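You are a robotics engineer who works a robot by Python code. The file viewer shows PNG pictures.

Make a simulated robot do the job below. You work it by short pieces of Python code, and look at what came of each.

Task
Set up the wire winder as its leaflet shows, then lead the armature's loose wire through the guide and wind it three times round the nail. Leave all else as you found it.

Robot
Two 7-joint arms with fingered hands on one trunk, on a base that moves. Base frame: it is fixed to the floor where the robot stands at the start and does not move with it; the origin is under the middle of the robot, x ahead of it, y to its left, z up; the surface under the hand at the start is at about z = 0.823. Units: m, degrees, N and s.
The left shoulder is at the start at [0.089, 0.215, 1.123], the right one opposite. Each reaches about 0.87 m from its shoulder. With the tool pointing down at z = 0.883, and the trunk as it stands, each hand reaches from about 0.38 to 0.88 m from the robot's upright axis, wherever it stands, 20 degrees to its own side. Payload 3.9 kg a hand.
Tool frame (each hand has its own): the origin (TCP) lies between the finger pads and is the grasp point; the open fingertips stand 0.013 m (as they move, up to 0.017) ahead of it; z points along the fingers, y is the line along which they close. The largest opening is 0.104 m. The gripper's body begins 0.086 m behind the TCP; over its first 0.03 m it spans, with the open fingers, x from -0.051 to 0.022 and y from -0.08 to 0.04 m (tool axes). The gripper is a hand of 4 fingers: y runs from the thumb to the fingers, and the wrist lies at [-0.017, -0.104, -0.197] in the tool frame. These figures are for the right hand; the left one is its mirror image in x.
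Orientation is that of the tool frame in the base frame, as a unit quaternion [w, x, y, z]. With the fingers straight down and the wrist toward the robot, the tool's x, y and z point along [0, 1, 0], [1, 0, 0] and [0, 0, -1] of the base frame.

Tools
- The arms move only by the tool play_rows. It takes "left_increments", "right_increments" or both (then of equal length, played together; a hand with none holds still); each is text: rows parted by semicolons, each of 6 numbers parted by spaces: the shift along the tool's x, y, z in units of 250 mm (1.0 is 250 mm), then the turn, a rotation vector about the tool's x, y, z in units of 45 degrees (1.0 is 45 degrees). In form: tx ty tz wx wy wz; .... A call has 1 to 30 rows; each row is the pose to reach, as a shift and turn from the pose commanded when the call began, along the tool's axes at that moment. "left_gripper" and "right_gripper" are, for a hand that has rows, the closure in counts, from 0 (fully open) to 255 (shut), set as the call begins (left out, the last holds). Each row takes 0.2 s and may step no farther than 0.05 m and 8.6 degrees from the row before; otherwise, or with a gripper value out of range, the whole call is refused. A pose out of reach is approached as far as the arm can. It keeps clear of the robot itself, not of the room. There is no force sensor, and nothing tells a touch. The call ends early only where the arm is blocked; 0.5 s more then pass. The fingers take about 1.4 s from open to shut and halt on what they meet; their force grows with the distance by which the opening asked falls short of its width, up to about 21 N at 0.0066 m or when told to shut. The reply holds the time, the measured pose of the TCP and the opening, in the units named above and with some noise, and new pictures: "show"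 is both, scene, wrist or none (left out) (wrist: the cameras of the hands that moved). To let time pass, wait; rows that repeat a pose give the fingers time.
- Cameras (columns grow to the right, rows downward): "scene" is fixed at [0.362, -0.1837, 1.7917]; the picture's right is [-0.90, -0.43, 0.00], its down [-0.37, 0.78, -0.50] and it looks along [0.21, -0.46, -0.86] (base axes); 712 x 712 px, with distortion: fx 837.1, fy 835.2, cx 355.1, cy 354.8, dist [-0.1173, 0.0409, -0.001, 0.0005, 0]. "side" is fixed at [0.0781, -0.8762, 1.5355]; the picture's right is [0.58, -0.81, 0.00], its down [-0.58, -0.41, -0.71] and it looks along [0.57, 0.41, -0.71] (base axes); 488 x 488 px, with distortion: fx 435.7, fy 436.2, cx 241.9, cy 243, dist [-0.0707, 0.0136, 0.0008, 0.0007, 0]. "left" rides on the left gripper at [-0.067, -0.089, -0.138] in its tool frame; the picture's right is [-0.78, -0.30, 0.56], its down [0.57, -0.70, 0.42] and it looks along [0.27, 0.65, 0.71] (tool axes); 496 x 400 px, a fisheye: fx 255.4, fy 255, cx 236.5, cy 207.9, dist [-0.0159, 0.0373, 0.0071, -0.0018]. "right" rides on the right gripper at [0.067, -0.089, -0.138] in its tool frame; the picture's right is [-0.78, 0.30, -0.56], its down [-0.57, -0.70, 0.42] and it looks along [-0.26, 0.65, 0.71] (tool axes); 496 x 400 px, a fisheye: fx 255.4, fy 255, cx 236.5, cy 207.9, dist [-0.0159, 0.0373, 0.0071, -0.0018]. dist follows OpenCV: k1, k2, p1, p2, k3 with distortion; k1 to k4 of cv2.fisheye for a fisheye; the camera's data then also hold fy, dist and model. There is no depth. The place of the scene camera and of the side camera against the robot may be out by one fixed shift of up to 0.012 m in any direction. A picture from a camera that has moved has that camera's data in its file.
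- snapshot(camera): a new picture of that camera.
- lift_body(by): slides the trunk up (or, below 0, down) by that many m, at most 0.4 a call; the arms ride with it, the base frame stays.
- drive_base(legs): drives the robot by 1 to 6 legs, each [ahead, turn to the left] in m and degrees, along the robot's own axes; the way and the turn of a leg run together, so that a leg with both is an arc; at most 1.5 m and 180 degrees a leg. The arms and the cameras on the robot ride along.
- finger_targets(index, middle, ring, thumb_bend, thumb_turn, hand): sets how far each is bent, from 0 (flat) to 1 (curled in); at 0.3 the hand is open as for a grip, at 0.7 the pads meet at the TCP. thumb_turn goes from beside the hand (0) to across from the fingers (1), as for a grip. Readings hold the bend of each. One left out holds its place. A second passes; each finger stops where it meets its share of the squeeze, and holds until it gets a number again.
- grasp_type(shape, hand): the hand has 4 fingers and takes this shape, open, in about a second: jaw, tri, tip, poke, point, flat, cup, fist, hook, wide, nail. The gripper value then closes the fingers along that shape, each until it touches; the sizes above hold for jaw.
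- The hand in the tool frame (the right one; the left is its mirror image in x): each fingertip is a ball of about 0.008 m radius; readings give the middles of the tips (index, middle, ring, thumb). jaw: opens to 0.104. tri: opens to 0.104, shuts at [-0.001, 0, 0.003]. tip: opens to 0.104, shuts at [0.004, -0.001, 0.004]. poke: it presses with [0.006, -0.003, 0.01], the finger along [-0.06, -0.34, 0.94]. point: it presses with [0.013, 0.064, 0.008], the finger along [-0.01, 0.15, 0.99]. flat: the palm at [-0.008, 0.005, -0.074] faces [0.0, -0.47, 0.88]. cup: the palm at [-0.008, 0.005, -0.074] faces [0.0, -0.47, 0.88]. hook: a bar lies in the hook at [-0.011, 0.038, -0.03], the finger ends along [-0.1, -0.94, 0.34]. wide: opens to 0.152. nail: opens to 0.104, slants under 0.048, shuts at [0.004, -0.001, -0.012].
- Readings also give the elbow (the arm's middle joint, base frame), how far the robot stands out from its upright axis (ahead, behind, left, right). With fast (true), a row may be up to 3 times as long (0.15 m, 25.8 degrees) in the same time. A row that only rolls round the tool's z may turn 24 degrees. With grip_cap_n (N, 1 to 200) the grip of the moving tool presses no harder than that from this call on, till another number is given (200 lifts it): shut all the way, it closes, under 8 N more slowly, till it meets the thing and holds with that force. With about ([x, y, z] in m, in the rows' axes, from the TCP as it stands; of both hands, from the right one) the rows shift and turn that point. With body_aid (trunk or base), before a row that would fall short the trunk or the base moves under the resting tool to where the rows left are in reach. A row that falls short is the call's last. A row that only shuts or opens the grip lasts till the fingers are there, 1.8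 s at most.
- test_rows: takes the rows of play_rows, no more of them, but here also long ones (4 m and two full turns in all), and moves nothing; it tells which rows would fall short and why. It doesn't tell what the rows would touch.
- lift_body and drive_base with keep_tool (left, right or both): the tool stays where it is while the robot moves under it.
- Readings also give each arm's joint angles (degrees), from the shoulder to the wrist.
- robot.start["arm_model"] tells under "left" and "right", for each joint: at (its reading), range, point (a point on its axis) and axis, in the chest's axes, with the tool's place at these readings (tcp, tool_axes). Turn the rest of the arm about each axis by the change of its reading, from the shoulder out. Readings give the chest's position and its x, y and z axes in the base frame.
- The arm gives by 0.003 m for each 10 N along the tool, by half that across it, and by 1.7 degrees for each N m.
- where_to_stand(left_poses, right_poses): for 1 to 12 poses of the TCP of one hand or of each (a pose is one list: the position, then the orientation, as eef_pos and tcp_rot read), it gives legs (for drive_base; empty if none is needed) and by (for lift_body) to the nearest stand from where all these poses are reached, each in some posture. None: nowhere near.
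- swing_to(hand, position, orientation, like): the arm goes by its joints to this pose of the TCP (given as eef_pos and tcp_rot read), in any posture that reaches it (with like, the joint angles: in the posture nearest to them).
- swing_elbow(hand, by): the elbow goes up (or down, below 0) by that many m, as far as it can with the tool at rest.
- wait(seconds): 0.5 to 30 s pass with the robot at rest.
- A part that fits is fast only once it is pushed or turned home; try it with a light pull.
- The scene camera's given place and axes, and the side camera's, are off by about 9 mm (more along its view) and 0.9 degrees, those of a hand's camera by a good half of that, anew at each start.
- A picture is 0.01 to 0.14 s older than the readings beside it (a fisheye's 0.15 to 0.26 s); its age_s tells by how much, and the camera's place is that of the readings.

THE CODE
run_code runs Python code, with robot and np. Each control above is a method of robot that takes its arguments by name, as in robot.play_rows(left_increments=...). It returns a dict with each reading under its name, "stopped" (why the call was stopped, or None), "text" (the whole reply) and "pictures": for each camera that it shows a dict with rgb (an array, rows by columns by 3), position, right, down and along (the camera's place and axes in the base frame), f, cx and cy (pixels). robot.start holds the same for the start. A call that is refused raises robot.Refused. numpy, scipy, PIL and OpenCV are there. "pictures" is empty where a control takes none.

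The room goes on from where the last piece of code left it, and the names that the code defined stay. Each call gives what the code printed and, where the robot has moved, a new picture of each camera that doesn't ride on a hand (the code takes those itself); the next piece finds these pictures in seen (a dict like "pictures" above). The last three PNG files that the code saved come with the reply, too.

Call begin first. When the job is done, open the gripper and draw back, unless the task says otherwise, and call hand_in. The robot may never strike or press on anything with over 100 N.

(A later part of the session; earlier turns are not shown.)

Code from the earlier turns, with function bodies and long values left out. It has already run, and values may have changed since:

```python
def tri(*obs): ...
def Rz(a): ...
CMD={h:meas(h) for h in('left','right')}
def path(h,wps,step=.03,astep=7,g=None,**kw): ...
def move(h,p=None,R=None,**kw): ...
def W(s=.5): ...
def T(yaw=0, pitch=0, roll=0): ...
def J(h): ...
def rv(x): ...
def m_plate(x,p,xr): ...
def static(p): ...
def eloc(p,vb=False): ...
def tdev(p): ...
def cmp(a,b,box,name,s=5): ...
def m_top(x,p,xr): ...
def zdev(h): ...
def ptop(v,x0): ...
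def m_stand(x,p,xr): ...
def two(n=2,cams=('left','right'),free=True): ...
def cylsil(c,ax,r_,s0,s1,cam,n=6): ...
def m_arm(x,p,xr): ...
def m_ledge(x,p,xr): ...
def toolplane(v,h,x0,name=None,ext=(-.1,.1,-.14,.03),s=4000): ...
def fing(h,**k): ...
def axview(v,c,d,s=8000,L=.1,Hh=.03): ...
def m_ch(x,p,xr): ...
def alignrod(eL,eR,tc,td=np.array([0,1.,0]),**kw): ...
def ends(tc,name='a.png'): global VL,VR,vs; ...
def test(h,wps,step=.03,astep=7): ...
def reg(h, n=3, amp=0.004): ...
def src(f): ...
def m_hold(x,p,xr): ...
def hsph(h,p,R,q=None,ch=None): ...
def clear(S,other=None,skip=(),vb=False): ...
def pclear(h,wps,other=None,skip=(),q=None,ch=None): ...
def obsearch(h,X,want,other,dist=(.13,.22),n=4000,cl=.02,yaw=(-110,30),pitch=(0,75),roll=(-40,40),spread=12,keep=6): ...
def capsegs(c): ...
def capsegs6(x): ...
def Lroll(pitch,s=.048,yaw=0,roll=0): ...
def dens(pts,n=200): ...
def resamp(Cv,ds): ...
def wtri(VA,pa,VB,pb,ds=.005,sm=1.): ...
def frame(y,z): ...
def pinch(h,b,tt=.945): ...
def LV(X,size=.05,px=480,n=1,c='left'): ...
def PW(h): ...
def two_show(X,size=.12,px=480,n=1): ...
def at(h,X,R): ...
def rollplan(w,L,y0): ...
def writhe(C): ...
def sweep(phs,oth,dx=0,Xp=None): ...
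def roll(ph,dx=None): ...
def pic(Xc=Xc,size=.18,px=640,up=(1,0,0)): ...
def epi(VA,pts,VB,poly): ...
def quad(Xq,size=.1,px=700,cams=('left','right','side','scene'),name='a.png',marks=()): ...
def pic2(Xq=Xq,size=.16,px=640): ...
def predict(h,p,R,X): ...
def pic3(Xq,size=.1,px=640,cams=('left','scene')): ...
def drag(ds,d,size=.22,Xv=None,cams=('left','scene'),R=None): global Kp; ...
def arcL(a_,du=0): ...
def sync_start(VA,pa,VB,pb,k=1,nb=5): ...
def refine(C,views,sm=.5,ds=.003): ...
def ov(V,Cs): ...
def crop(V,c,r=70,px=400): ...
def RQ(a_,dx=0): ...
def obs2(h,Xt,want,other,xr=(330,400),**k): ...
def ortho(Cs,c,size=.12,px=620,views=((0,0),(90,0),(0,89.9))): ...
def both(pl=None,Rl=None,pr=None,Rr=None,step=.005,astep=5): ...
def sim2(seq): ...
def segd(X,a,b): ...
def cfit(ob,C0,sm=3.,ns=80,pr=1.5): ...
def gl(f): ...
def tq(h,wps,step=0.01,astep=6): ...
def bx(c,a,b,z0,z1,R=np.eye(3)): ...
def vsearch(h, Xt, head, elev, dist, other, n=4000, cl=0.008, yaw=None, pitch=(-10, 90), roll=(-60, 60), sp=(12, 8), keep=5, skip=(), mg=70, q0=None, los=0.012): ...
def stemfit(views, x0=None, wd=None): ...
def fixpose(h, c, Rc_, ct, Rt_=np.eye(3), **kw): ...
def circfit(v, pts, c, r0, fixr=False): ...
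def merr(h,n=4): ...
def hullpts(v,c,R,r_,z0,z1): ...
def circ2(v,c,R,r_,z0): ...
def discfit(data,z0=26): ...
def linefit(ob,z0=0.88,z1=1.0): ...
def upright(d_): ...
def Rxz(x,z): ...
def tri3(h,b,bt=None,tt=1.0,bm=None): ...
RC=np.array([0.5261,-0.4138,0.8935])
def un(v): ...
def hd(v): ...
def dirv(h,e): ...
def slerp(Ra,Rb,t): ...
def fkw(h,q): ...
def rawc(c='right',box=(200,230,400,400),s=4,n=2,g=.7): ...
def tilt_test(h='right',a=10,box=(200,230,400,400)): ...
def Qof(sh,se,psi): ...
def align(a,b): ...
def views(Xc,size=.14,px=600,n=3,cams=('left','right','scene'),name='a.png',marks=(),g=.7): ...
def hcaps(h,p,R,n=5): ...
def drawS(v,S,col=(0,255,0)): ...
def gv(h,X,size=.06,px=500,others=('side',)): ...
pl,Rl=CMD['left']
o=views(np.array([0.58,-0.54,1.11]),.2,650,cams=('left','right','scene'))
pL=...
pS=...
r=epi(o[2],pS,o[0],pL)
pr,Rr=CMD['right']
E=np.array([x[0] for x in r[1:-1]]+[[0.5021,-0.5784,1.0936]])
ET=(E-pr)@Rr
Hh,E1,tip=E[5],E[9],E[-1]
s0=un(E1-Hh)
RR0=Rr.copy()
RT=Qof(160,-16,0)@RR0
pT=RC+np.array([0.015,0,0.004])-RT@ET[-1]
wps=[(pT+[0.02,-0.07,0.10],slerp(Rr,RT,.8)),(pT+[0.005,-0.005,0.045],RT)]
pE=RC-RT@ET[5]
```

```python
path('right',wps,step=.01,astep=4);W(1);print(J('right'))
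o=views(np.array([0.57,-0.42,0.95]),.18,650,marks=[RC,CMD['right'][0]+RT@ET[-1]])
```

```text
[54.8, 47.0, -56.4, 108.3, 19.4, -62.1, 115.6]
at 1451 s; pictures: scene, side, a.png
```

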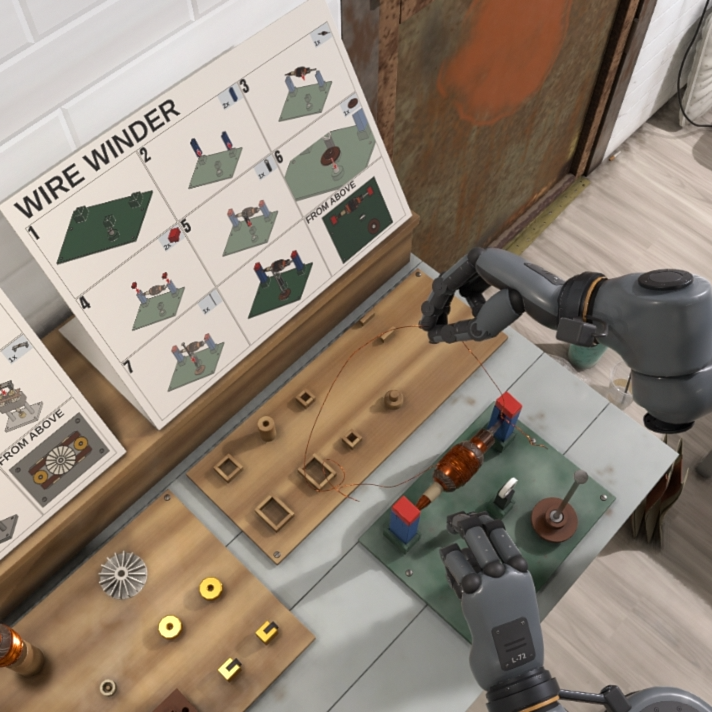

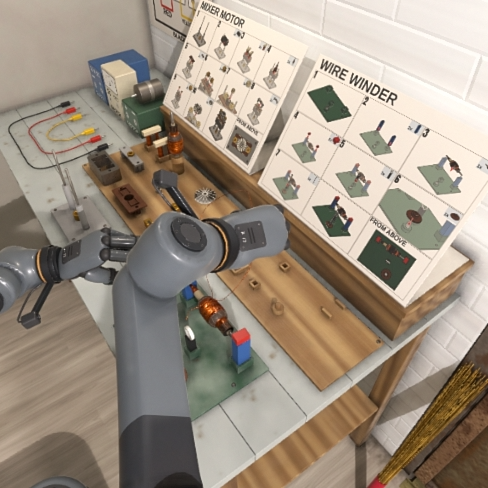

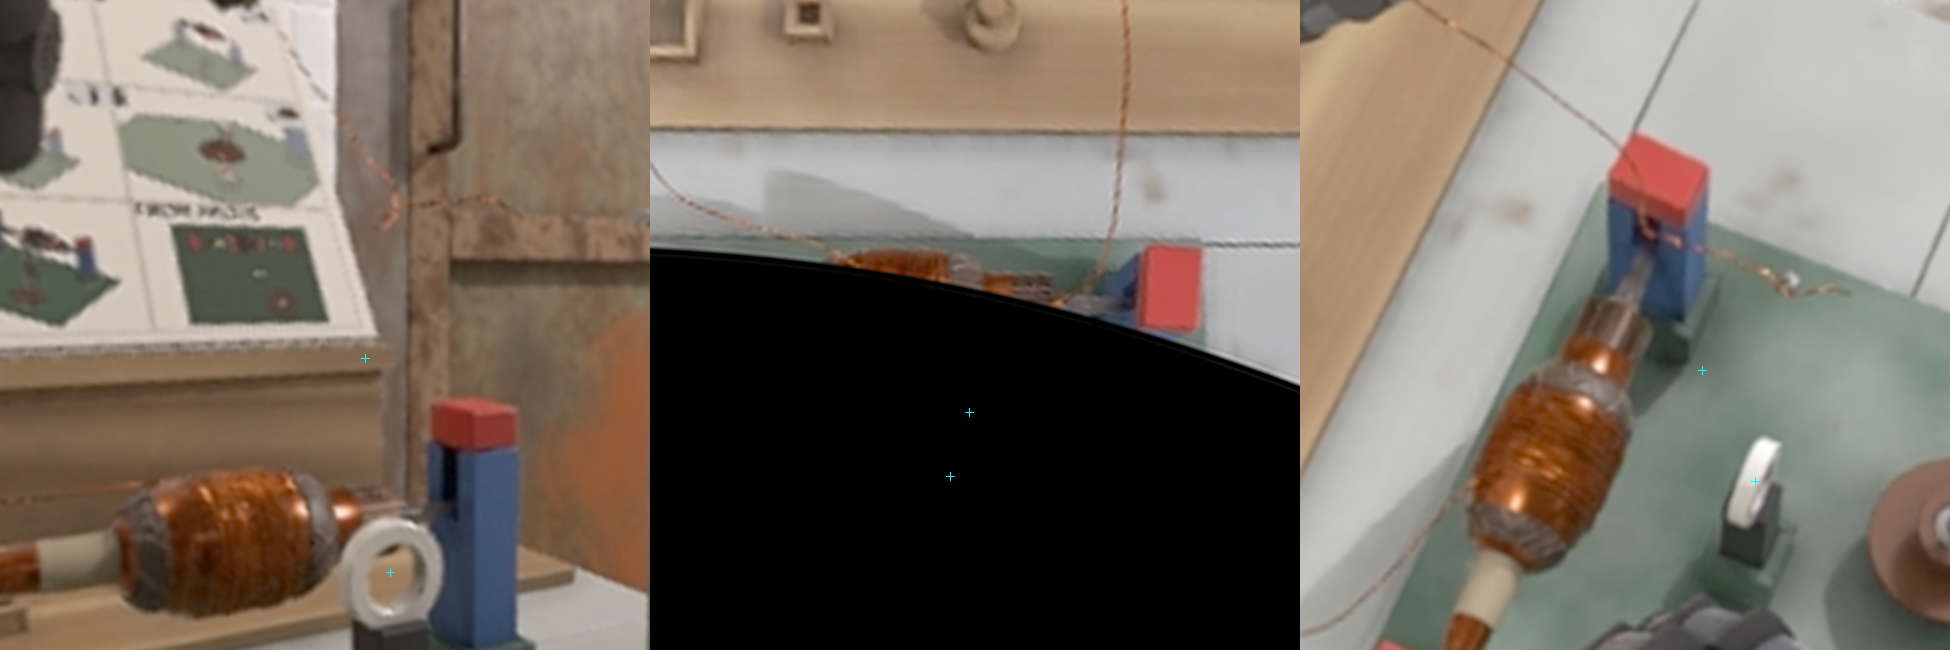

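```python
pL=[(285,35),(320,90),(360,150),(395,190),(398,205),(390,225),(378,226),(388,212),(420,205),(460,200),(490,199),(505,207),(522,212)]
pS=[(120,5),(200,58),(270,110),(320,148),(340,172),(343,205),(348,232),(385,243),(430,262),(470,275),(490,293),(505,293),(525,287),(552,293)]
print(tri((o[0],np.array([522,212.])),(o[2],np.array([552,293.]))),tri((o[2],np.array([348,232.])),(o[0],np.array([378,226.]))))
r=epi(o[2],pS,o[0],pL)
```

```text
(array([ 0.5121, -0.4404,  0.9782]), array([0.0002, 0.0002])) (array([ 0.5697, -0.4365,  0.9774]), array([0.0005, 0.0005]))
(120, 5) [((285, 35), [0.6358, -0.4405, 1.0458])]
(200, 58) [((331, 110), [0.618, -0.4485, 1.0185])]
(270, 110) [((364, 154), [0.5987, -0.4499, 1.0018]), ((386, 226), [0.604, -0.4613, 0.9796]), ((383, 217), [0.6033, -0.4597, 0.9827])]
(320, 148) [((386, 176), [0.5836, -0.4487, 0.9936]), ((398, 214), [0.586, -0.4543, 0.9826]), ((396, 208), [0.5856, -0.4534, 0.9843])]
(340, 172) [((390, 180), [0.5762, -0.4451, 0.9915]), ((398, 209), [0.5779, -0.4492, 0.9834]), ((397, 207), [0.5778, -0.4489, 0.9839])]
(343, 205) [((365, 155), [0.5704, -0.4333, 0.9974]), ((387, 226), [0.5743, -0.4429, 0.9779]), ((383, 216), [0.5738, -0.4414, 0.9807])]
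(348, 232) [((347, 135), [0.5651, -0.4243, 1.0018])]
(385, 243) [((381, 170), [0.5568, -0.4299, 0.9918]), ((396, 219), [0.5591, -0.4362, 0.9789]), ((392, 209), [0.5586, -0.4348, 0.9816])]
(430, 262) [((418, 205), [0.5453, -0.4342, 0.9818])]
(470, 275) [((446, 203), [0.534, -0.4348, 0.9817])]
(490, 293) [((454, 201), [0.527, -0.4321, 0.9815])]
(505, 293) [((467, 199), [0.5233, -0.4334, 0.9819])]
(525, 287) [((492, 200), [0.5191, -0.4374, 0.9815])]
(552, 293) [((520, 212), [0.5122, -0.4402, 0.9782])]
at 1451 s; pictures: none, as the robot has not moved
```

```python
pr,Rr=CMD['right'];tipw=np.array([0.5121,-0.4404,0.9782])
for a in(25,-25):
    M=rv(Rr[:,0]*np.radians(a));print(a,(pr+M@(tipw-pr)).round(3),hd(M@dirv(174,5)),hd((M@Rr)[:,2]),tq('right',[(pr,M@Rr)]))
```

```text
25 [ 0.499 -0.478  1.022] [193.  22.] [ 92. -46.] every row is in reach
-25 [ 0.547 -0.414  0.938] [157. -13.] [ 24. -37.] every row is in reach
at 1451 s; pictures: scene, side
```

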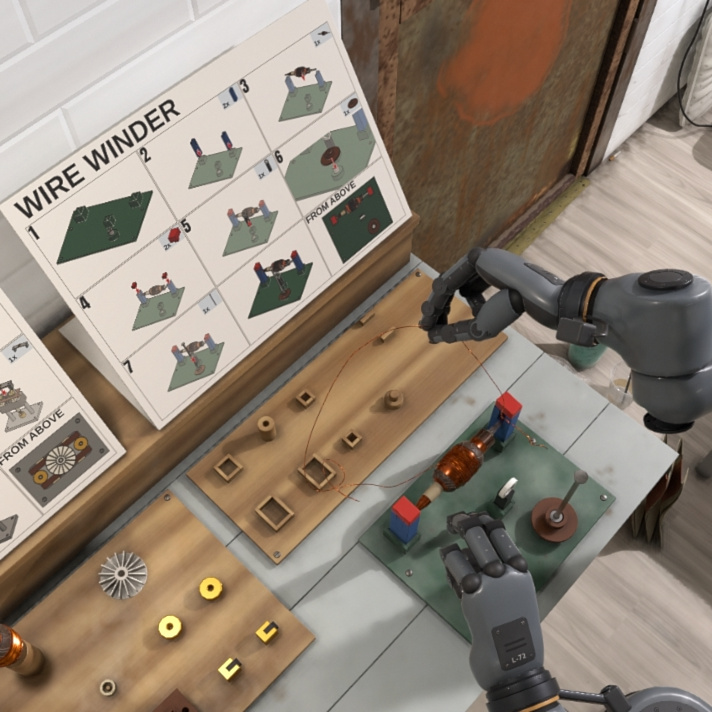

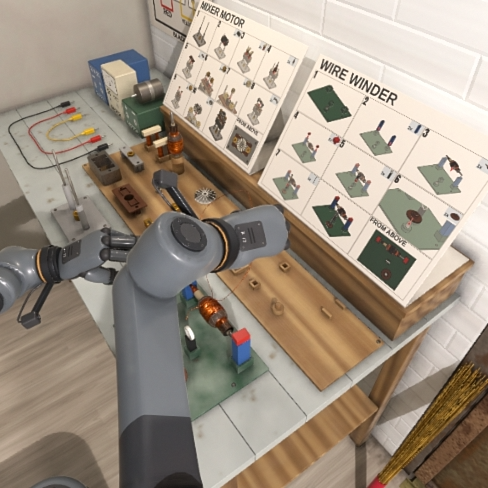

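```python
RT=rv(Rr[:,0]*np.radians(-25))@Rr
print(pclear('right',[(pr,RT),(pr+[0,0,-.05],RT),(pr+[-.07,0.01,-.075],RT)],hsph('left',*CMD['left'],J('left'))))
move('right',pr,RT,astep=3);W(1);print(J('right'))
o=views(np.array([0.56,-0.42,0.94]),.16,650,cams=('left','scene'),marks=[RC])
```

```text
(np.float64(0.016), 'nail', 'margin', 33, 'err', np.float64(0.0), array([ 15.,  10., -43., 104., -48., -64., 107.]))
[53.5, 38.1, -65.1, 103.6, -13.3, -78.2, 131.2]
at 1454 s; pictures: scene, side, a.png
```

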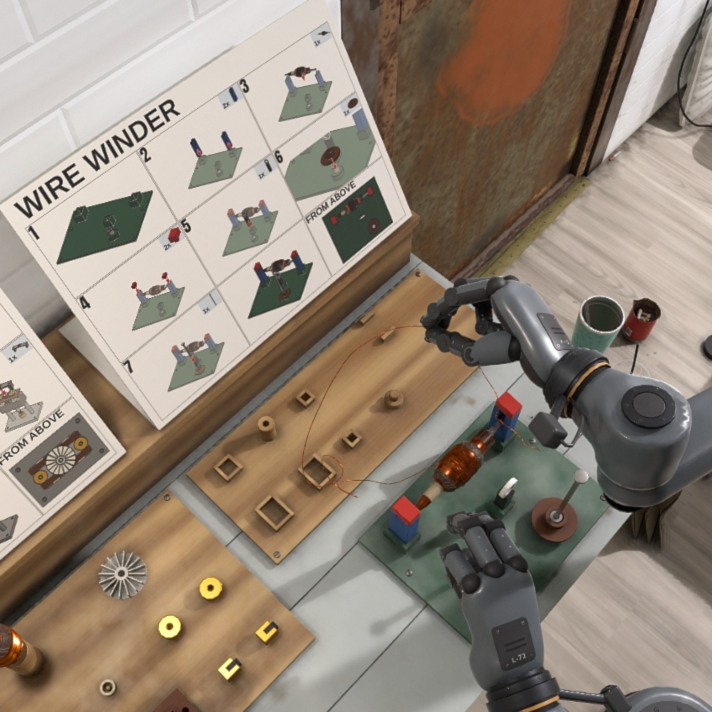

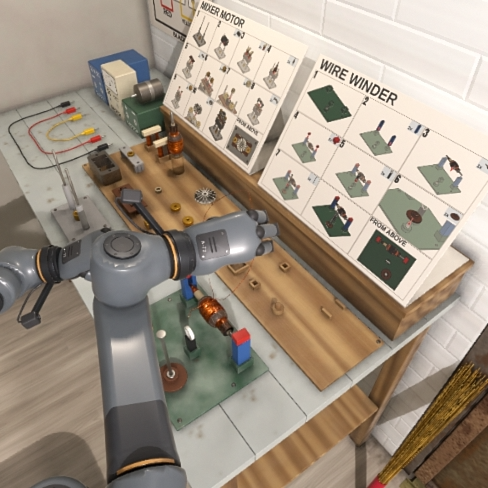

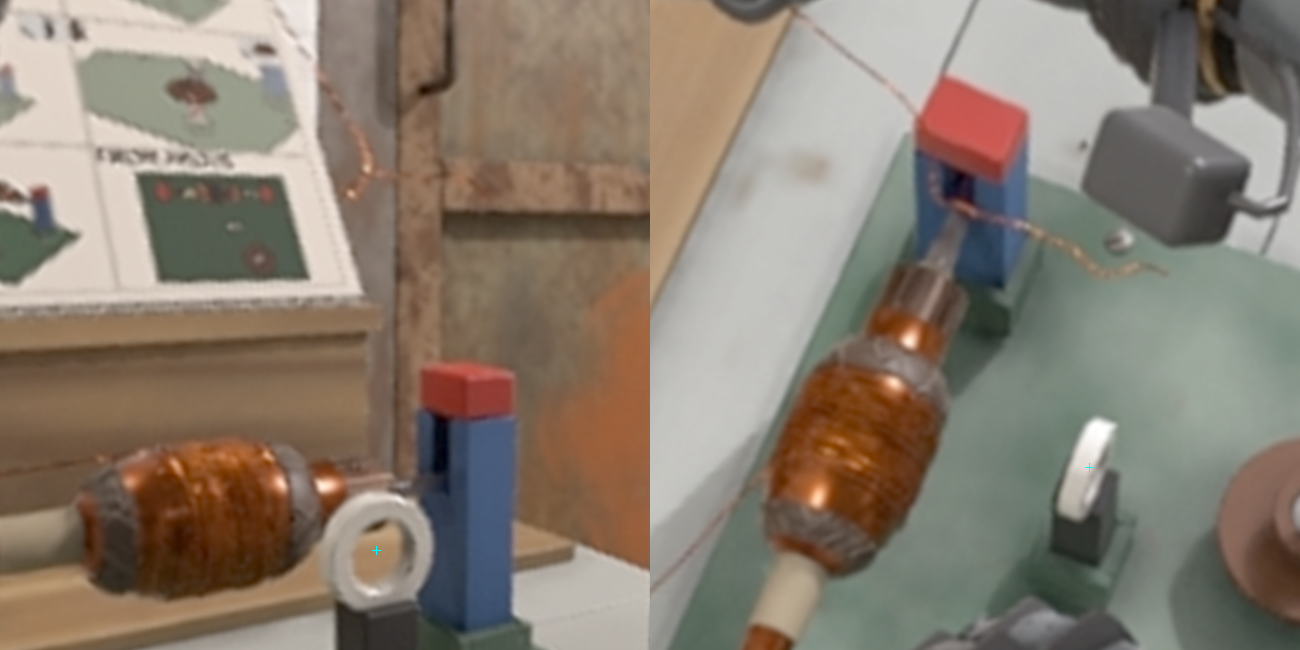

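```python
Ew=np.array([[0.618,-0.4485,1.0185],[0.5987,-0.4499,1.0018],[0.5836,-0.4487,0.9936],[0.5778,-0.449,0.984],[0.570,-0.4365,0.9775],[0.5586,-0.4348,0.981],[0.5453,-0.4342,0.9818],[0.534,-0.4348,0.9817],[0.527,-0.4321,0.9815],[0.5191,-0.4374,0.9815],[0.5121,-0.4404,0.9782]])
def fr(G_,e,B):
    n=un((B-G_)-e*((B-G_)@e));return np.c_[e,n,np.cross(e,n)]
B0=np.array([0.66,-0.30,0.91]);EF=(Ew-pr)@fr(pr,Rr[:,0],B0)
for eh in(70,58,45):
  for el in(42,55,68):
    e=dirv(eh,el);G_=pr.copy()
    for it in range(20):
        b=G_+e*0.0;Bd=un(np.r_[(G_+0.16*dirv(eh,0))[:2]-[0.595,-0.40],0]);B=np.array([0.595,-0.40,0.91])+0.12*Bd
        F=fr(G_,e,B);G_=RC+[0.005,0,0.002]-F@EF[-1]
    Ep=G_+EF@F.T
    print(eh,el,G_.round(3),B.round(3),'stub',hd(Ep[8]-Ep[4]),'tip',hd(Ep[10]-Ep[8]),'H',Ep[4].round(3),'straight',hd(Ep[2]-Ep[0]))
```

```text
70 42 [ 0.688 -0.382  0.969] [ 0.674 -0.31   0.91 ] stub [182.  14.] tip [216.  -5.] H [ 0.587 -0.402  0.886] straight [186. -27.]
70 55 [ 0.671 -0.421  1.003] [ 0.68  -0.316  0.91 ] stub [174.   2.] tip [206. -20.] H [ 0.589 -0.411  0.9  ] straight [170. -39.]
70 68 [ 0.653 -0.457  1.015] [ 0.687 -0.323  0.91 ] stub [168.  -3.] tip [196. -31.] H [ 0.588 -0.419  0.907] straight [153. -42.]
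58 42 [ 0.692 -0.415  0.969] [ 0.695 -0.334  0.91 ] stub [170.  14.] tip [204.  -5.] H [ 0.588 -0.414  0.886] straight [174. -27.]
58 55 [ 0.666 -0.45   1.004] [ 0.7   -0.342  0.91 ] stub [162.   2.] tip [194. -20.] H [ 0.588 -0.423  0.9  ] straight [158. -39.]
58 68 [ 0.641 -0.482  1.016] [ 0.706 -0.354  0.91 ] stub [156.  -3.] tip [184. -31.] H [ 0.585 -0.431  0.907] straight [140. -43.]
45 42 [ 0.692 -0.446  0.961] [ 0.709 -0.363  0.91 ] stub [161.  18.] tip [193.  -3.] H [ 0.587 -0.424  0.883] straight [163. -24.]
45 55 [ 0.657 -0.478  1.001] [ 0.713 -0.376  0.91 ] stub [150.   3.] tip [182. -19.] H [ 0.585 -0.435  0.899] straight [146. -38.]
45 68 [ 0.625 -0.504  1.015] [ 0.715 -0.392  0.91 ] stub [144.  -3.] tip [172. -31.] H [ 0.581 -0.442  0.907] straight [128. -42.]
at 1454 s; pictures: none, as the robot has not moved
```

```python
e=dirv(55,68);RT=Rxz(e,dirv(75,0));G_=np.array([0.638,-0.487,1.016])
SL=hsph('left',*CMD['left'],J('left'))
wps=[(G_+[0.005,0.02,0.06],Rxz(e,dirv(90,0))),(G_+[0,0,0.04],RT)]
print(tq('right',wps+[(G_,RT),(G_+[-.055,.02,0],RT)],step=.02),pclear('right',wps+[(G_,RT),(G_+[-.055,.02,0],RT)],SL))
path('right',wps,step=.008,astep=4);W(1);print(J('right'))
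o=views(np.array([0.56,-0.43,0.94]),.16,650,cams=('left','scene','side'),marks=[RC])
```

```text
every row is in reach (np.float64(0.055), 'postR', 'margin', 25, 'err', np.float64(0.0), array([ 12.,  33., -22., 119.,  38., -44.,  85.]))
[37.8, 61.5, -47.5, 110.0, 40.6, -22.5, 113.9]
at 1460 s; pictures: scene, side, a.png
```

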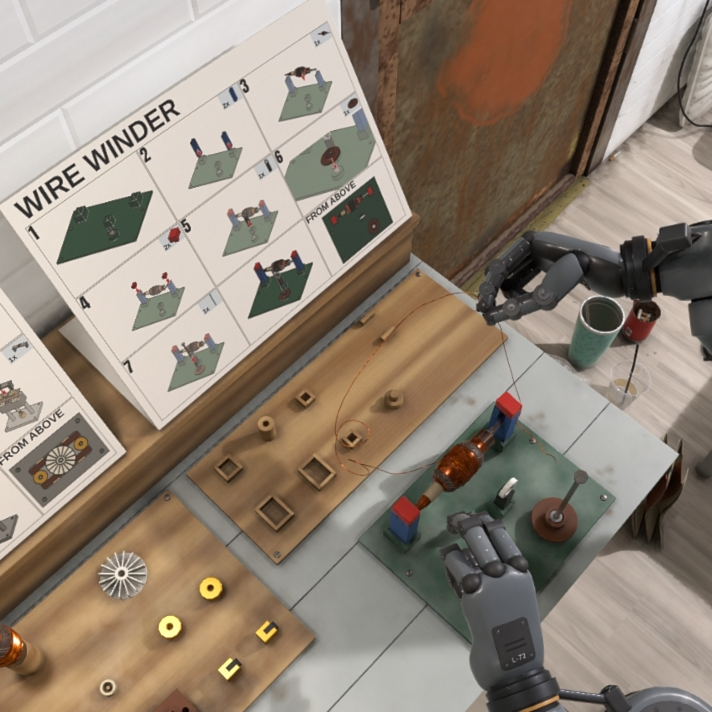

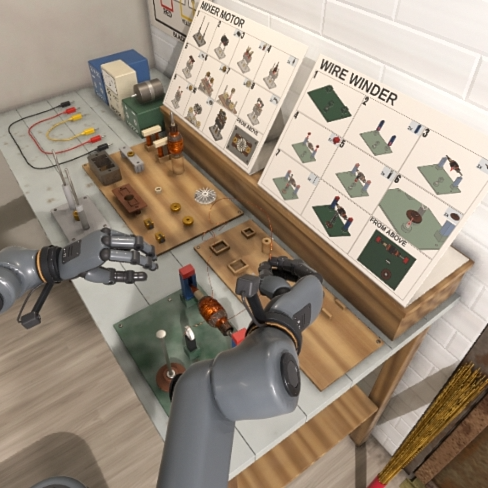

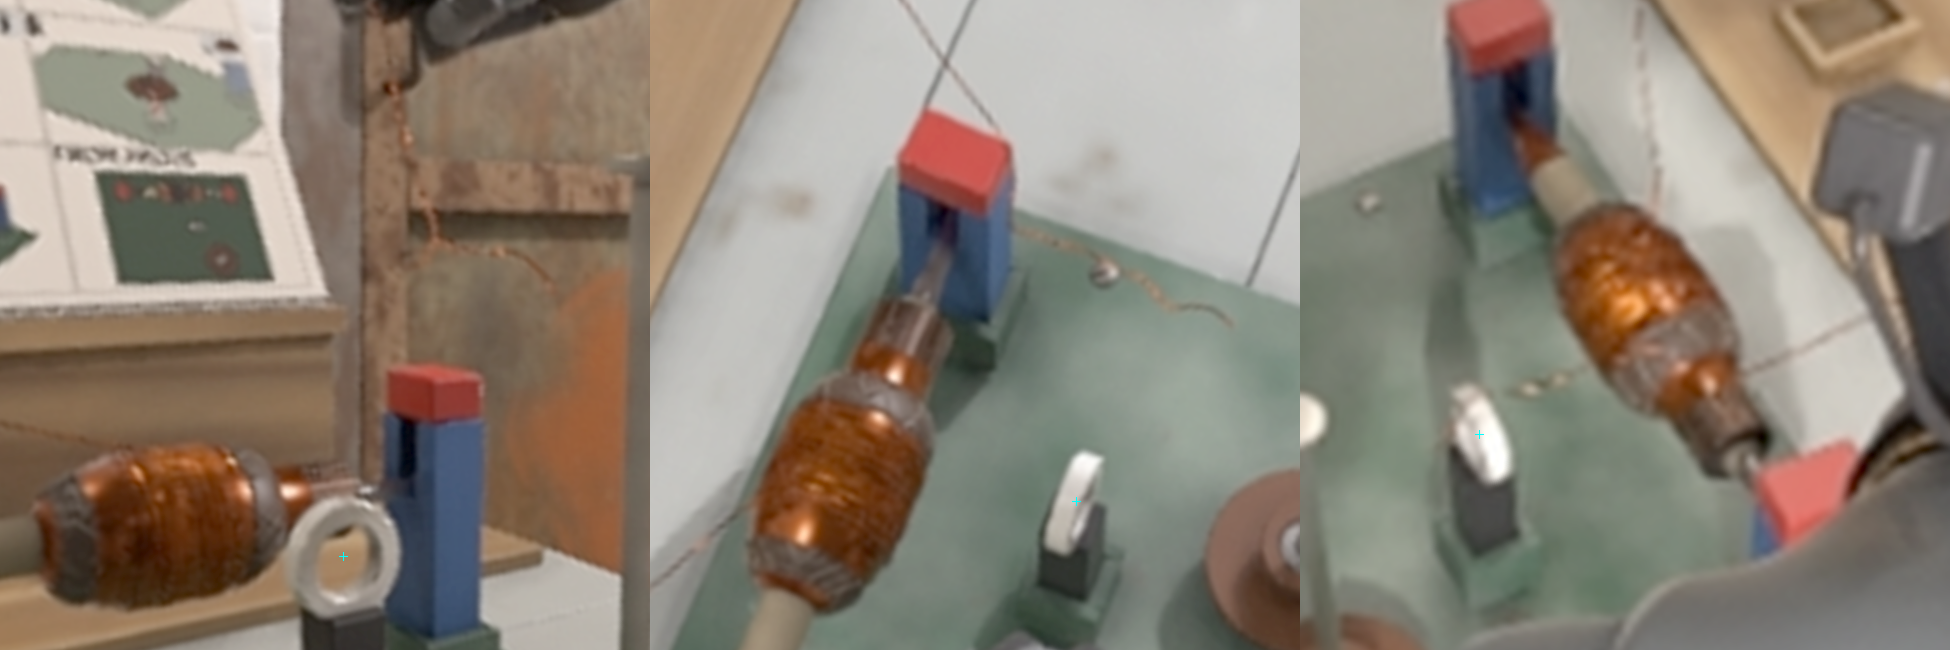

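```python
pL=[(395,90),(408,140),(425,200),(438,225),(435,245),(410,252),(430,245),(470,250),(500,254),(520,258),(540,272),(552,284)]
pS=[(255,0),(300,65),(345,125),(362,160),(362,200),(358,222),(400,238),(450,258),(490,277),(510,300),(522,309),(545,305),(570,313),(585,326)]
print(tri((o[0],np.array([552,284.])),(o[1],np.array([585,326.]))),tri((o[1],np.array([358,222.])),(o[0],np.array([410,252.]))))
r=epi(o[1],pS,o[0],pL)
```

```text
(array([ 0.4989, -0.4471,  0.9521]), array([0., 0.])) (array([ 0.5586, -0.4527,  0.9571]), array([0.0017, 0.0017]))
(255, 0) [((410, 149), [0.5991, -0.4839, 0.9874]), ((422, 195), [0.6022, -0.4912, 0.974]), ((436, 243), [0.6057, -0.4994, 0.959]), ((436, 244), [0.6058, -0.4994, 0.9588])]
(300, 65) [((410, 152), [0.5828, -0.4722, 0.9852]), ((422, 194), [0.5853, -0.4783, 0.9736]), ((436, 244), [0.5883, -0.486, 0.9592]), ((436, 244), [0.5884, -0.486, 0.9591])]
(345, 125) [((395, 90), [0.5641, -0.4537, 0.9988]), ((406, 128), [0.5659, -0.4585, 0.9896]), ((427, 203), [0.5696, -0.4684, 0.9704]), ((438, 241), [0.5716, -0.4737, 0.9601]), ((438, 244), [0.5717, -0.4741, 0.9594])]
(362, 160) [((434, 246), [0.5644, -0.4667, 0.9589]), ((433, 245), [0.5643, -0.4664, 0.9593])]
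(362, 200) [((412, 253), [0.5607, -0.4571, 0.9574]), ((412, 251), [0.5606, -0.4568, 0.9579])]
(358, 222) []
(400, 238) [((421, 251), [0.5482, -0.4505, 0.9579]), ((419, 248), [0.5481, -0.4499, 0.9589])]
(450, 258) [((450, 245), [0.5347, -0.4489, 0.9597])]
(490, 277) [((477, 251), [0.5241, -0.4482, 0.9584])]
(510, 300) [((482, 252), [0.5175, -0.4441, 0.9584])]
(522, 309) [((488, 253), [0.5139, -0.4429, 0.9583])]
(545, 305) [((515, 257), [0.5092, -0.4463, 0.9575])]
(570, 313) [((541, 273), [0.5032, -0.4481, 0.9542])]
(585, 326) []
at 1460 s; pictures: none, as the robot has not moved
```

```python
pr,Rr=CMD['right']
Ew=np.array([[0.5991,-0.4839,0.9874],[0.5853,-0.4783,0.9736],[0.5716,-0.4737,0.9641],[0.5644,-0.4667,0.9589],[0.5595,-0.454,0.957],[0.5481,-0.450,0.9585],[0.5347,-0.4489,0.9597],[0.5241,-0.4482,0.9584],[0.5139,-0.4429,0.9583],[0.5032,-0.4481,0.9542],[0.4989,-0.4471,0.9521]])
B0=np.array([0.665,-0.325,0.96]);EF=(Ew-pr)@fr(pr,Rr[:,0],B0)
for eh,el in((55,68),(90,70),(110,72),(130,75),(90,80)):
    e=dirv(eh,el);G_=pr.copy()
    for it in range(20):
        F=fr(G_,e,B0+[0,0,-.04]);G_=RC+[0.005,0,0.002]-F@EF[-1]
    Ep=G_+EF@F.T
    print(eh,el,G_.round(3),'stub',hd(Ep[8]-Ep[4]),'tip',hd(Ep[10]-Ep[8]),'H',Ep[4].round(3),'straight',hd(Ep[2]-Ep[0]))
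```

```text
55 68 [ 0.686 -0.417  0.984] stub [183.   7.] tip [210. -18.] H [ 0.591 -0.403  0.895] straight [175. -32.]
90 70 [ 0.656 -0.427  1.022] stub [177.  -8.] tip [208. -30.] H [ 0.59  -0.409  0.91 ] straight [169. -48.]
110 72 [ 0.641 -0.436  1.034] stub [175. -14.] tip [208. -37.] H [ 0.588 -0.411  0.917] straight [162. -53.]
130 75 [ 0.633 -0.448  1.038] stub [175. -17.] tip [206. -43.] H [ 0.587 -0.413  0.921] straight [154. -55.]
90 80 [ 0.656 -0.448  1.017] stub [176.  -7.] tip [203. -34.] H [ 0.59  -0.412  0.911] straight [159. -45.]
at 1460 s; pictures: none, as the robot has not moved
```

```python
e=dirv(105,72);RT=Rxz(e,dirv(72,0));G_=np.array([0.65,-0.436,1.03])
wps=[(G_+[0,0,0.035],RT)]
print(tq('right',wps+[(G_,RT),(G_+[-.06,.0,-.02],RT)],step=.02),pclear('right',wps+[(G_,RT),(G_+[-.06,.0,-.02],RT)],SL))
path('right',wps,step=.006,astep=3);W(1);print(J('right'))
o=views(np.array([0.555,-0.42,0.93]),.14,650,cams=('left','scene','side'),marks=[RC])
```

```text
every row is in reach (np.float64(0.046), 'postR', 'margin', 32, 'err', np.float64(0.0), array([  8.,  25., -28., 112.,  16., -22.,  83.]))
[27.2, 38.1, -37.4, 102.8, 5.5, -19.4, 114.0]
at 1464 s; pictures: scene, side, a.png
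```

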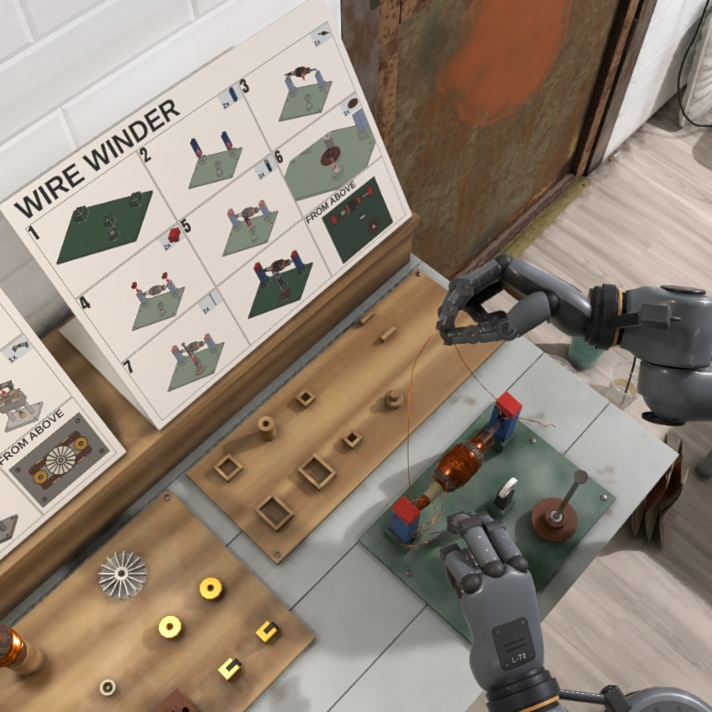

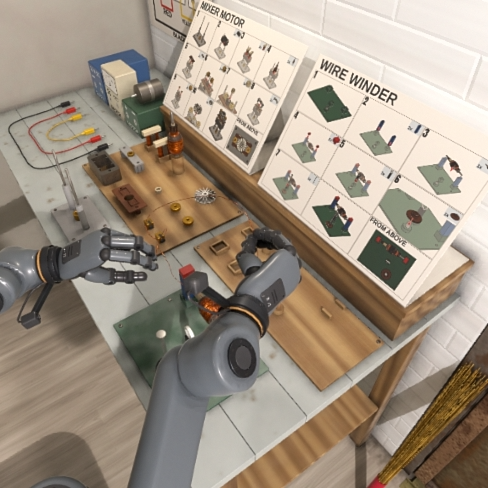

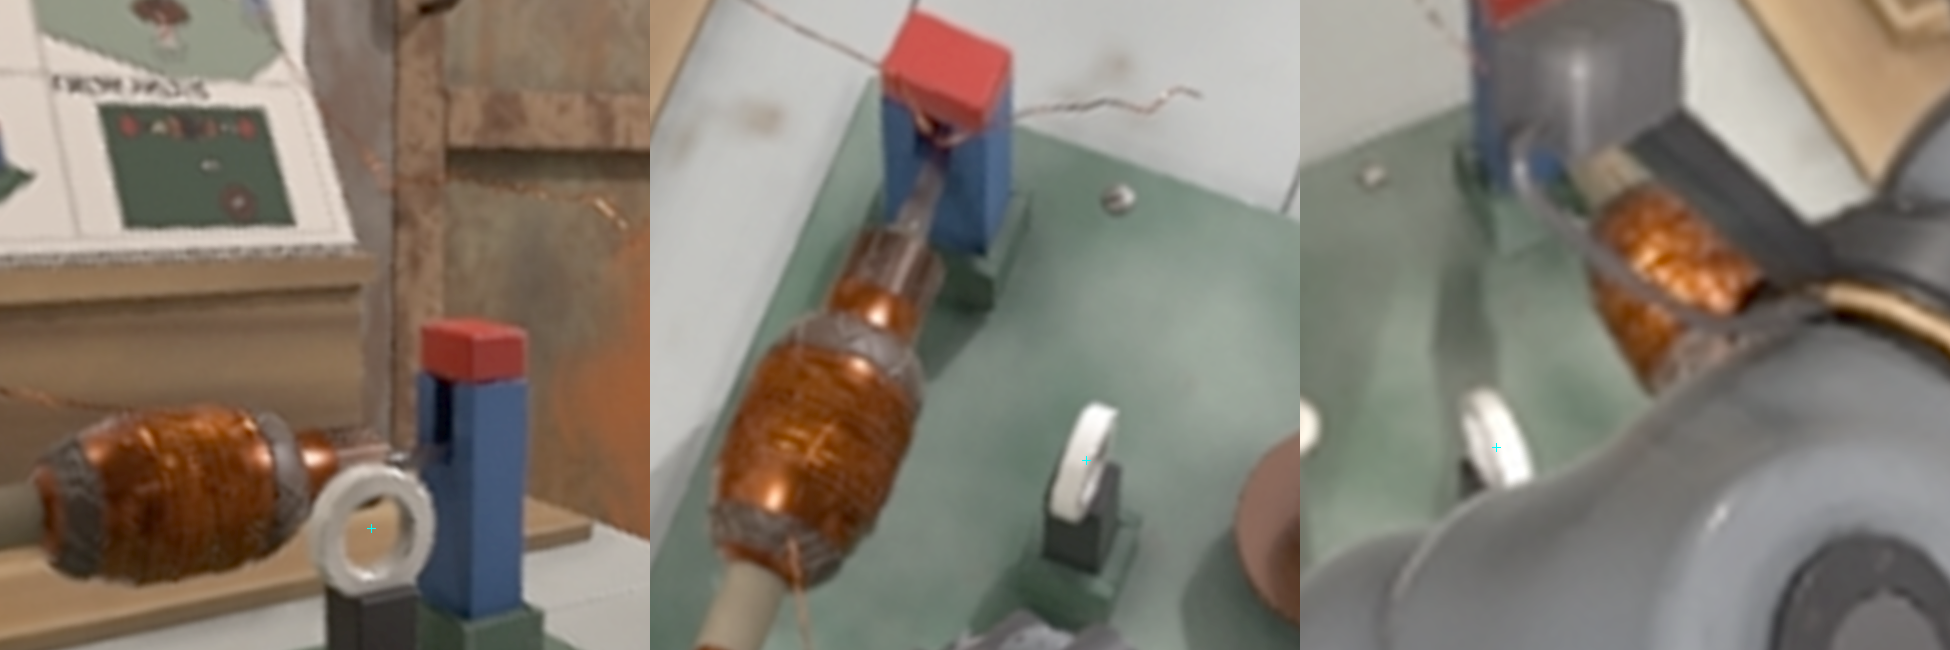

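```python
e=dirv(35,70);RT=Rxz(e,dirv(70,0))
wps=[(np.array([0.65,-0.47,1.12]),CMD['right'][1]),(np.array([0.65,-0.49,1.12]),Rxz(e,dirv(95,0))),(np.array([0.635,-0.50,1.045]),RT)]
print(tq('right',wps,step=.02),pclear('right',wps,SL))
path('right',wps,step=.008,astep=3);W(1);print(J('right'))
o=views(np.array([0.555,-0.43,0.93]),.14,650,cams=('left','scene','side'),marks=[RC])
```

```text
every row is in reach (np.float64(0.103), 'postR', 'margin', 32, 'err', np.float64(0.0), array([ 22.,  44., -26., 112.,  41., -36., 101.]))
[30.9, 58.8, -42.6, 110.9, 33.0, -24.1, 122.6]
at 1473 s; pictures: scene, side, a.png
```

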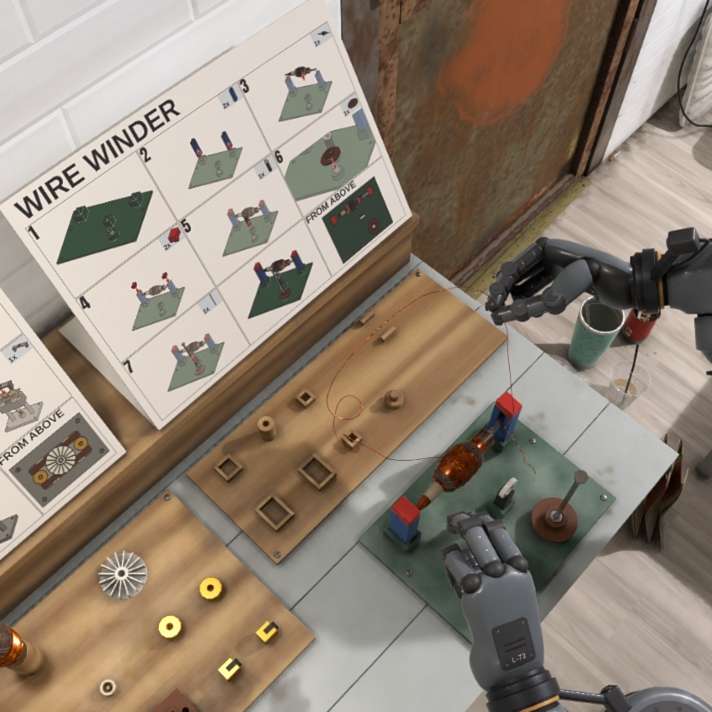

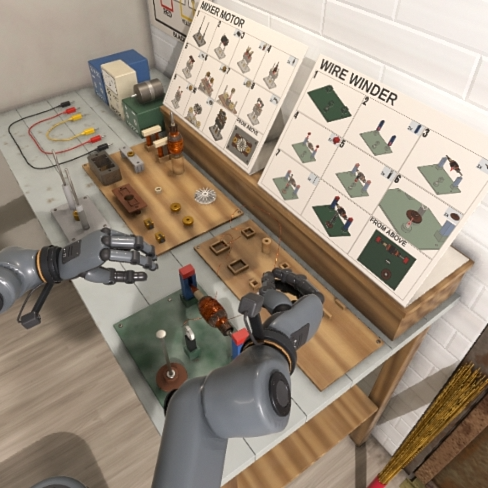

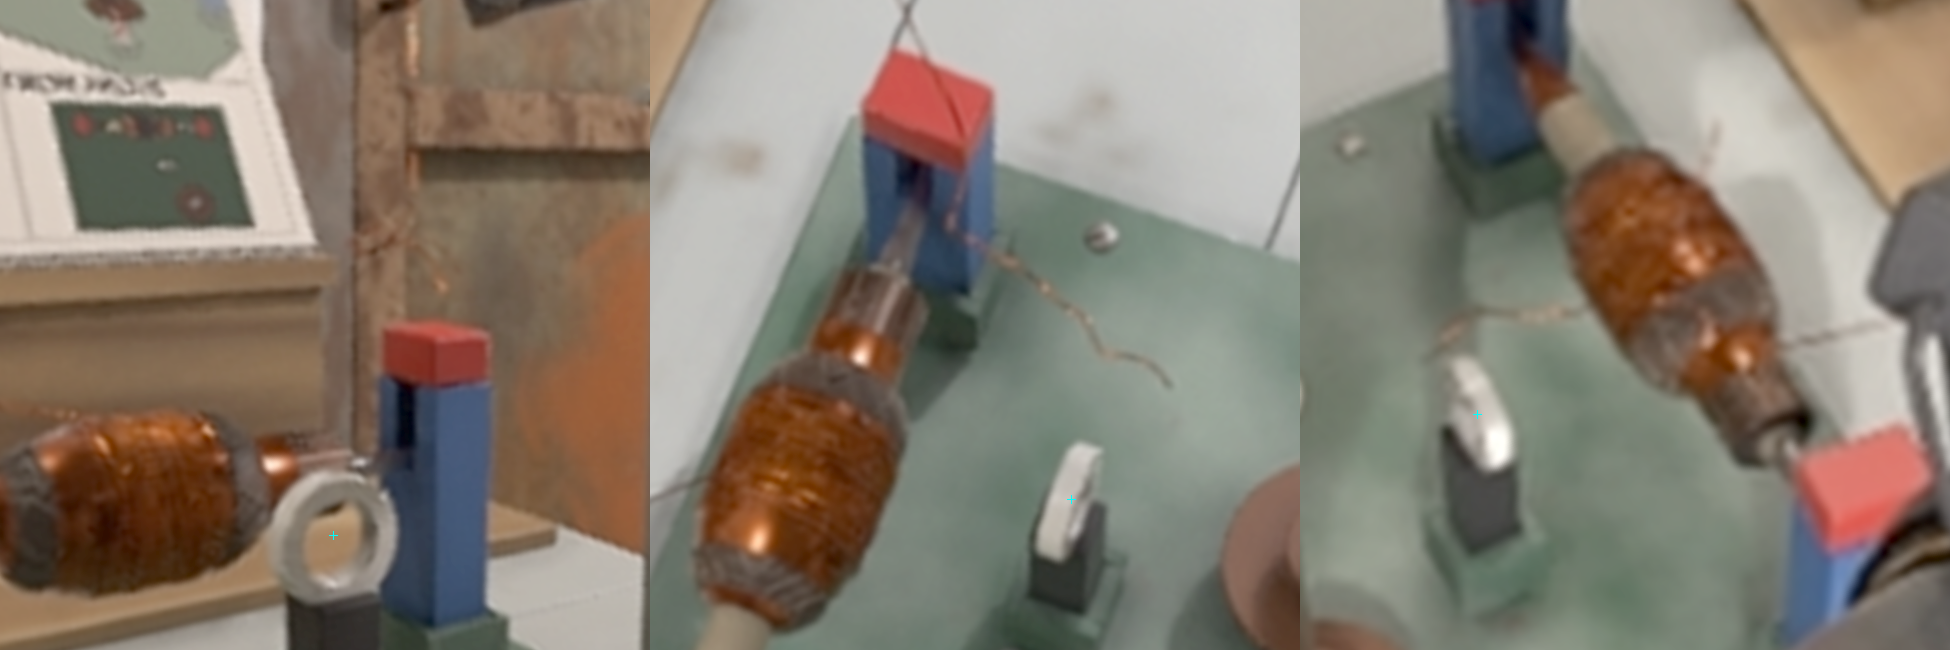

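```python
pS=[(250,0),(285,70),(312,125),(315,170),(302,205),(302,226),(350,256),(395,290),(435,320),(452,350),(490,356),(510,370),(521,386)]
pD=[(590,322),(490,342),(400,345),(340,320),(280,312),(230,318),(175,316),(150,330),(128,358)]
print(tri((o[0],np.array([443,291.])),(o[1],np.array([521,386.])),(o[2],np.array([128,358.]))),tri((o[1],np.array([302,226.])),(o[0],np.array([358,252.]))))
r=epi(o[1],pS,o[2],pD)
```

```text
(array([ 0.5098, -0.4262,  0.9416]), array([0.0006, 0.0006, 0.001 ])) (array([ 0.565 , -0.4445,  0.9443]), array([0.0007, 0.0007]))
(250, 0) []
(285, 70) [((519, 335), [0.579, -0.4697, 0.9608])]
(312, 125) [((464, 347), [0.5702, -0.4628, 0.9536])]
(315, 170) [((435, 349), [0.5671, -0.4564, 0.9464])]
(302, 205) [((426, 349), [0.5681, -0.451, 0.939])]
(302, 226) [((413, 348), [0.5669, -0.4477, 0.936])]
(350, 256) [((338, 319), [0.553, -0.4399, 0.9459])]
(395, 290) [((274, 313), [0.5407, -0.4343, 0.9492])]
(435, 320) [((221, 317), [0.5304, -0.4305, 0.9496])]
(452, 350) [((187, 314), [0.5248, -0.4257, 0.9484])]
(490, 356) [((154, 327), [0.5167, -0.4265, 0.9501])]
(510, 370) [((135, 347), [0.5121, -0.4266, 0.9462])]
(521, 386) []
at 1473 s; pictures: none, as the robot has not moved
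```

```python
RT=Rz(-13)@CMD['right'][1]
wps=[(np.array([0.648,-0.512,1.035]),RT),(np.array([0.648,-0.512,1.019]),RT)]
print(tq('right',wps,step=.02),pclear('right',wps+[(np.array([0.59,-0.48,0.995]),RT)],SL))
path('right',wps,step=.005,astep=3);W(1);print(J('right'))
o=views(np.array([0.55,-0.425,0.91]),.1,650,cams=('left','scene','side'),marks=[RC])
```

```text
every row is in reach (np.float64(0.036), 'postR', 'margin', 26, 'err', np.float64(0.0), array([  4.,  15., -22., 118.,   6., -45., 100.]))
[21.7, 44.7, -35.1, 109.0, 10.2, -35.2, 131.6]
at 1476 s; pictures: scene, side, a.png
```

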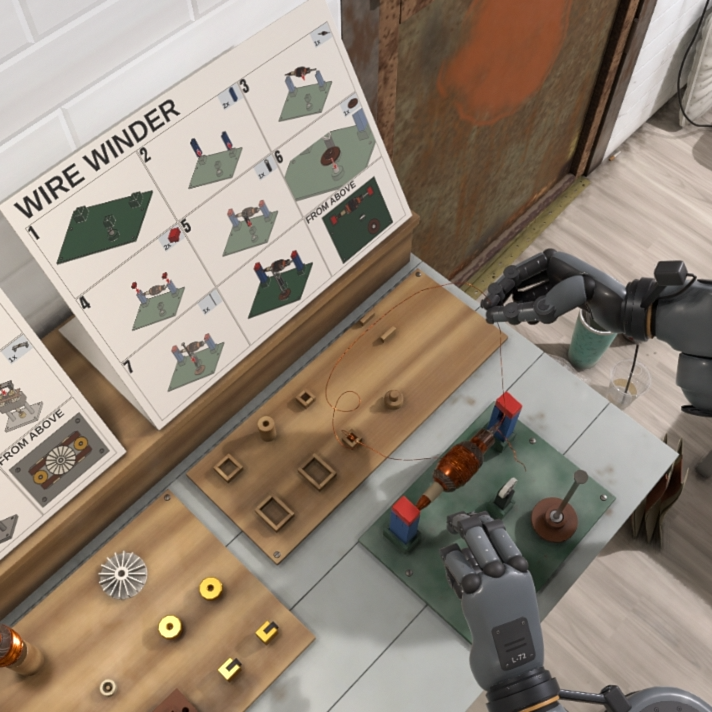

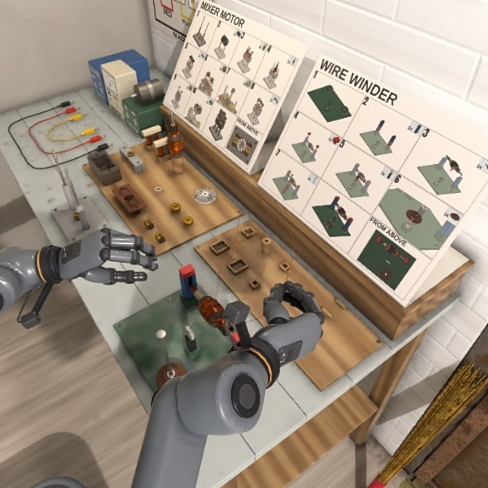

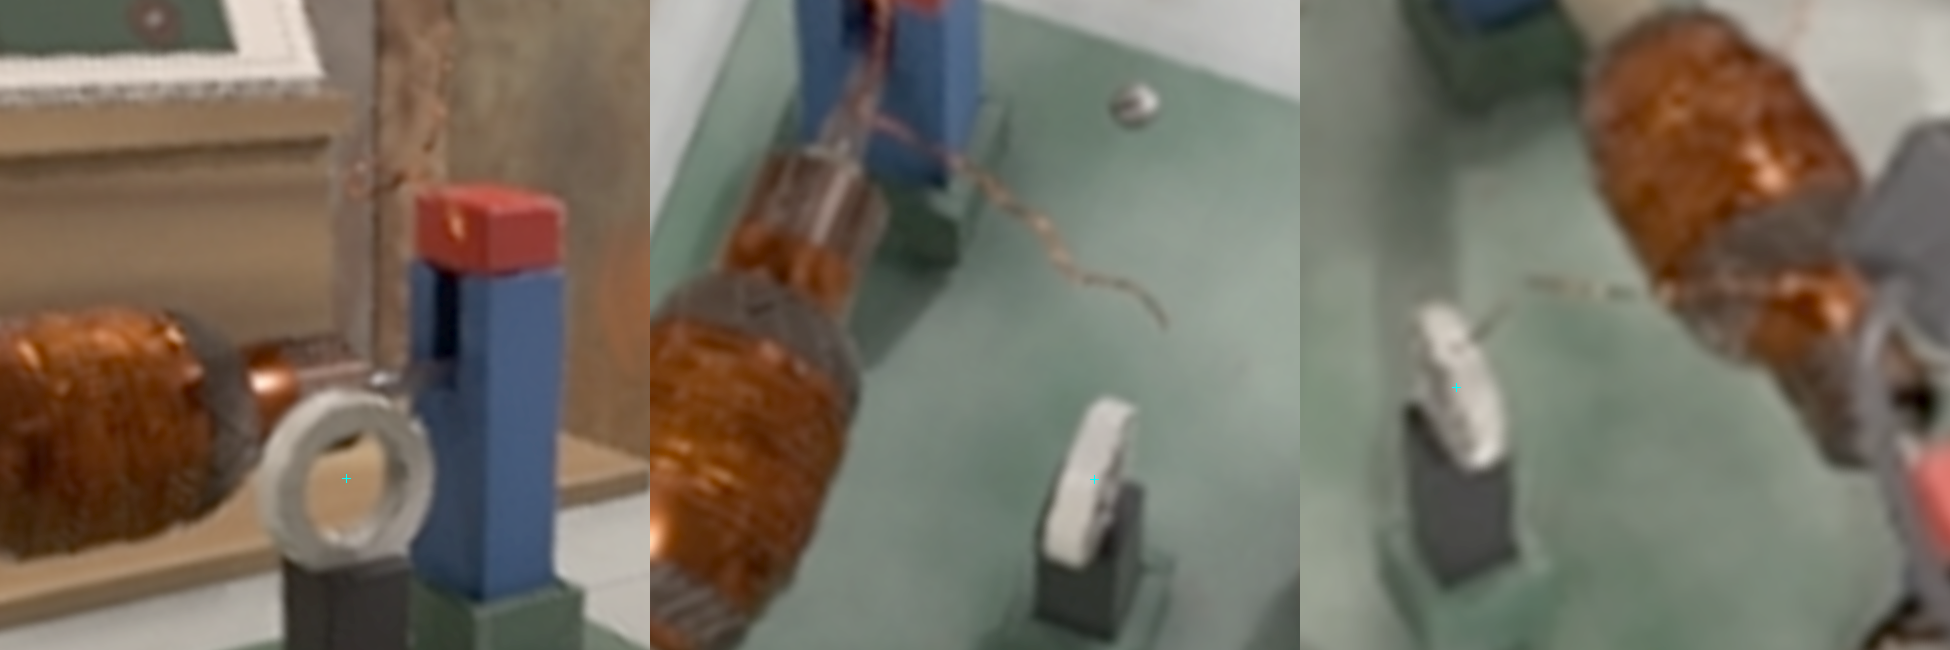

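```python
print(tri((o[0],np.array([462,238.])),(o[1],np.array([516,326.]))),tri((o[1],np.array([203,115.])),(o[0],np.array([350,192.]))))
```

```text
(array([ 0.5198, -0.4279,  0.9271]), array([0.0006, 0.0006])) (array([ 0.5768, -0.4458,  0.9258]), array([0.0009, 0.0009]))
at 1476 s; pictures: none, as the robot has not moved
```

```python
for eh,el,ph in((60,80,80),(60,80,90),(60,84,85),(70,82,90)):
    e=dirv(eh,el);F=fr(np.zeros(3),e,dirv(ph,-30)*.2);G_=RC+[0.008,0,0.004]-F@EF[-1];Ep=G_+EF@F.T
    print(eh,el,ph,G_.round(3),'stub',hd(Ep[8]-Ep[4]),'tip',hd(Ep[10]-Ep[8]),'H',Ep[4].round(3))
e=dirv(60,82);RT=Rxz(e,dirv(60,0))
wps=[(np.array([0.648,-0.505,1.055]),Rxz(dirv(35,76),dirv(72,0))),(np.array([0.655,-0.47,1.05]),RT)]
print(tq('right',wps,step=.02),pclear('right',wps+[(np.array([0.60,-0.46,1.0]),RT)],SL))
path('right',wps,step=.005,astep=3);W(1);print(J('right'))
o=views(np.array([0.55,-0.425,0.92]),.12,650,cams=('left','scene','side'),marks=[RC])
```

```text
60 80 80 [ 0.66  -0.469  1.01 ] stub [167.  -3.] tip [193. -31.] H [ 0.594 -0.421  0.909]
60 80 90 [ 0.67  -0.449  1.007] stub [177.  -2.] tip [202. -30.] H [ 0.594 -0.411  0.907]
60 84 85 [ 0.663 -0.465  1.01 ] stub [172.  -4.] tip [196. -33.] H [ 0.594 -0.416  0.91 ]
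70 82 90 [ 0.667 -0.449  1.011] stub [178.  -4.] tip [203. -33.] H [ 0.594 -0.41   0.91 ]
every row is in reach (np.float64(0.035), 'postR', 'margin', 33, 'err', np.float64(0.0), array([  2.,  11., -23., 111.,   2., -25.,  94.]))
[18.4, 28.4, -29.6, 103.3, -5.1, -24.7, 123.8]
at 1482 s; pictures: scene, side, a.png
```

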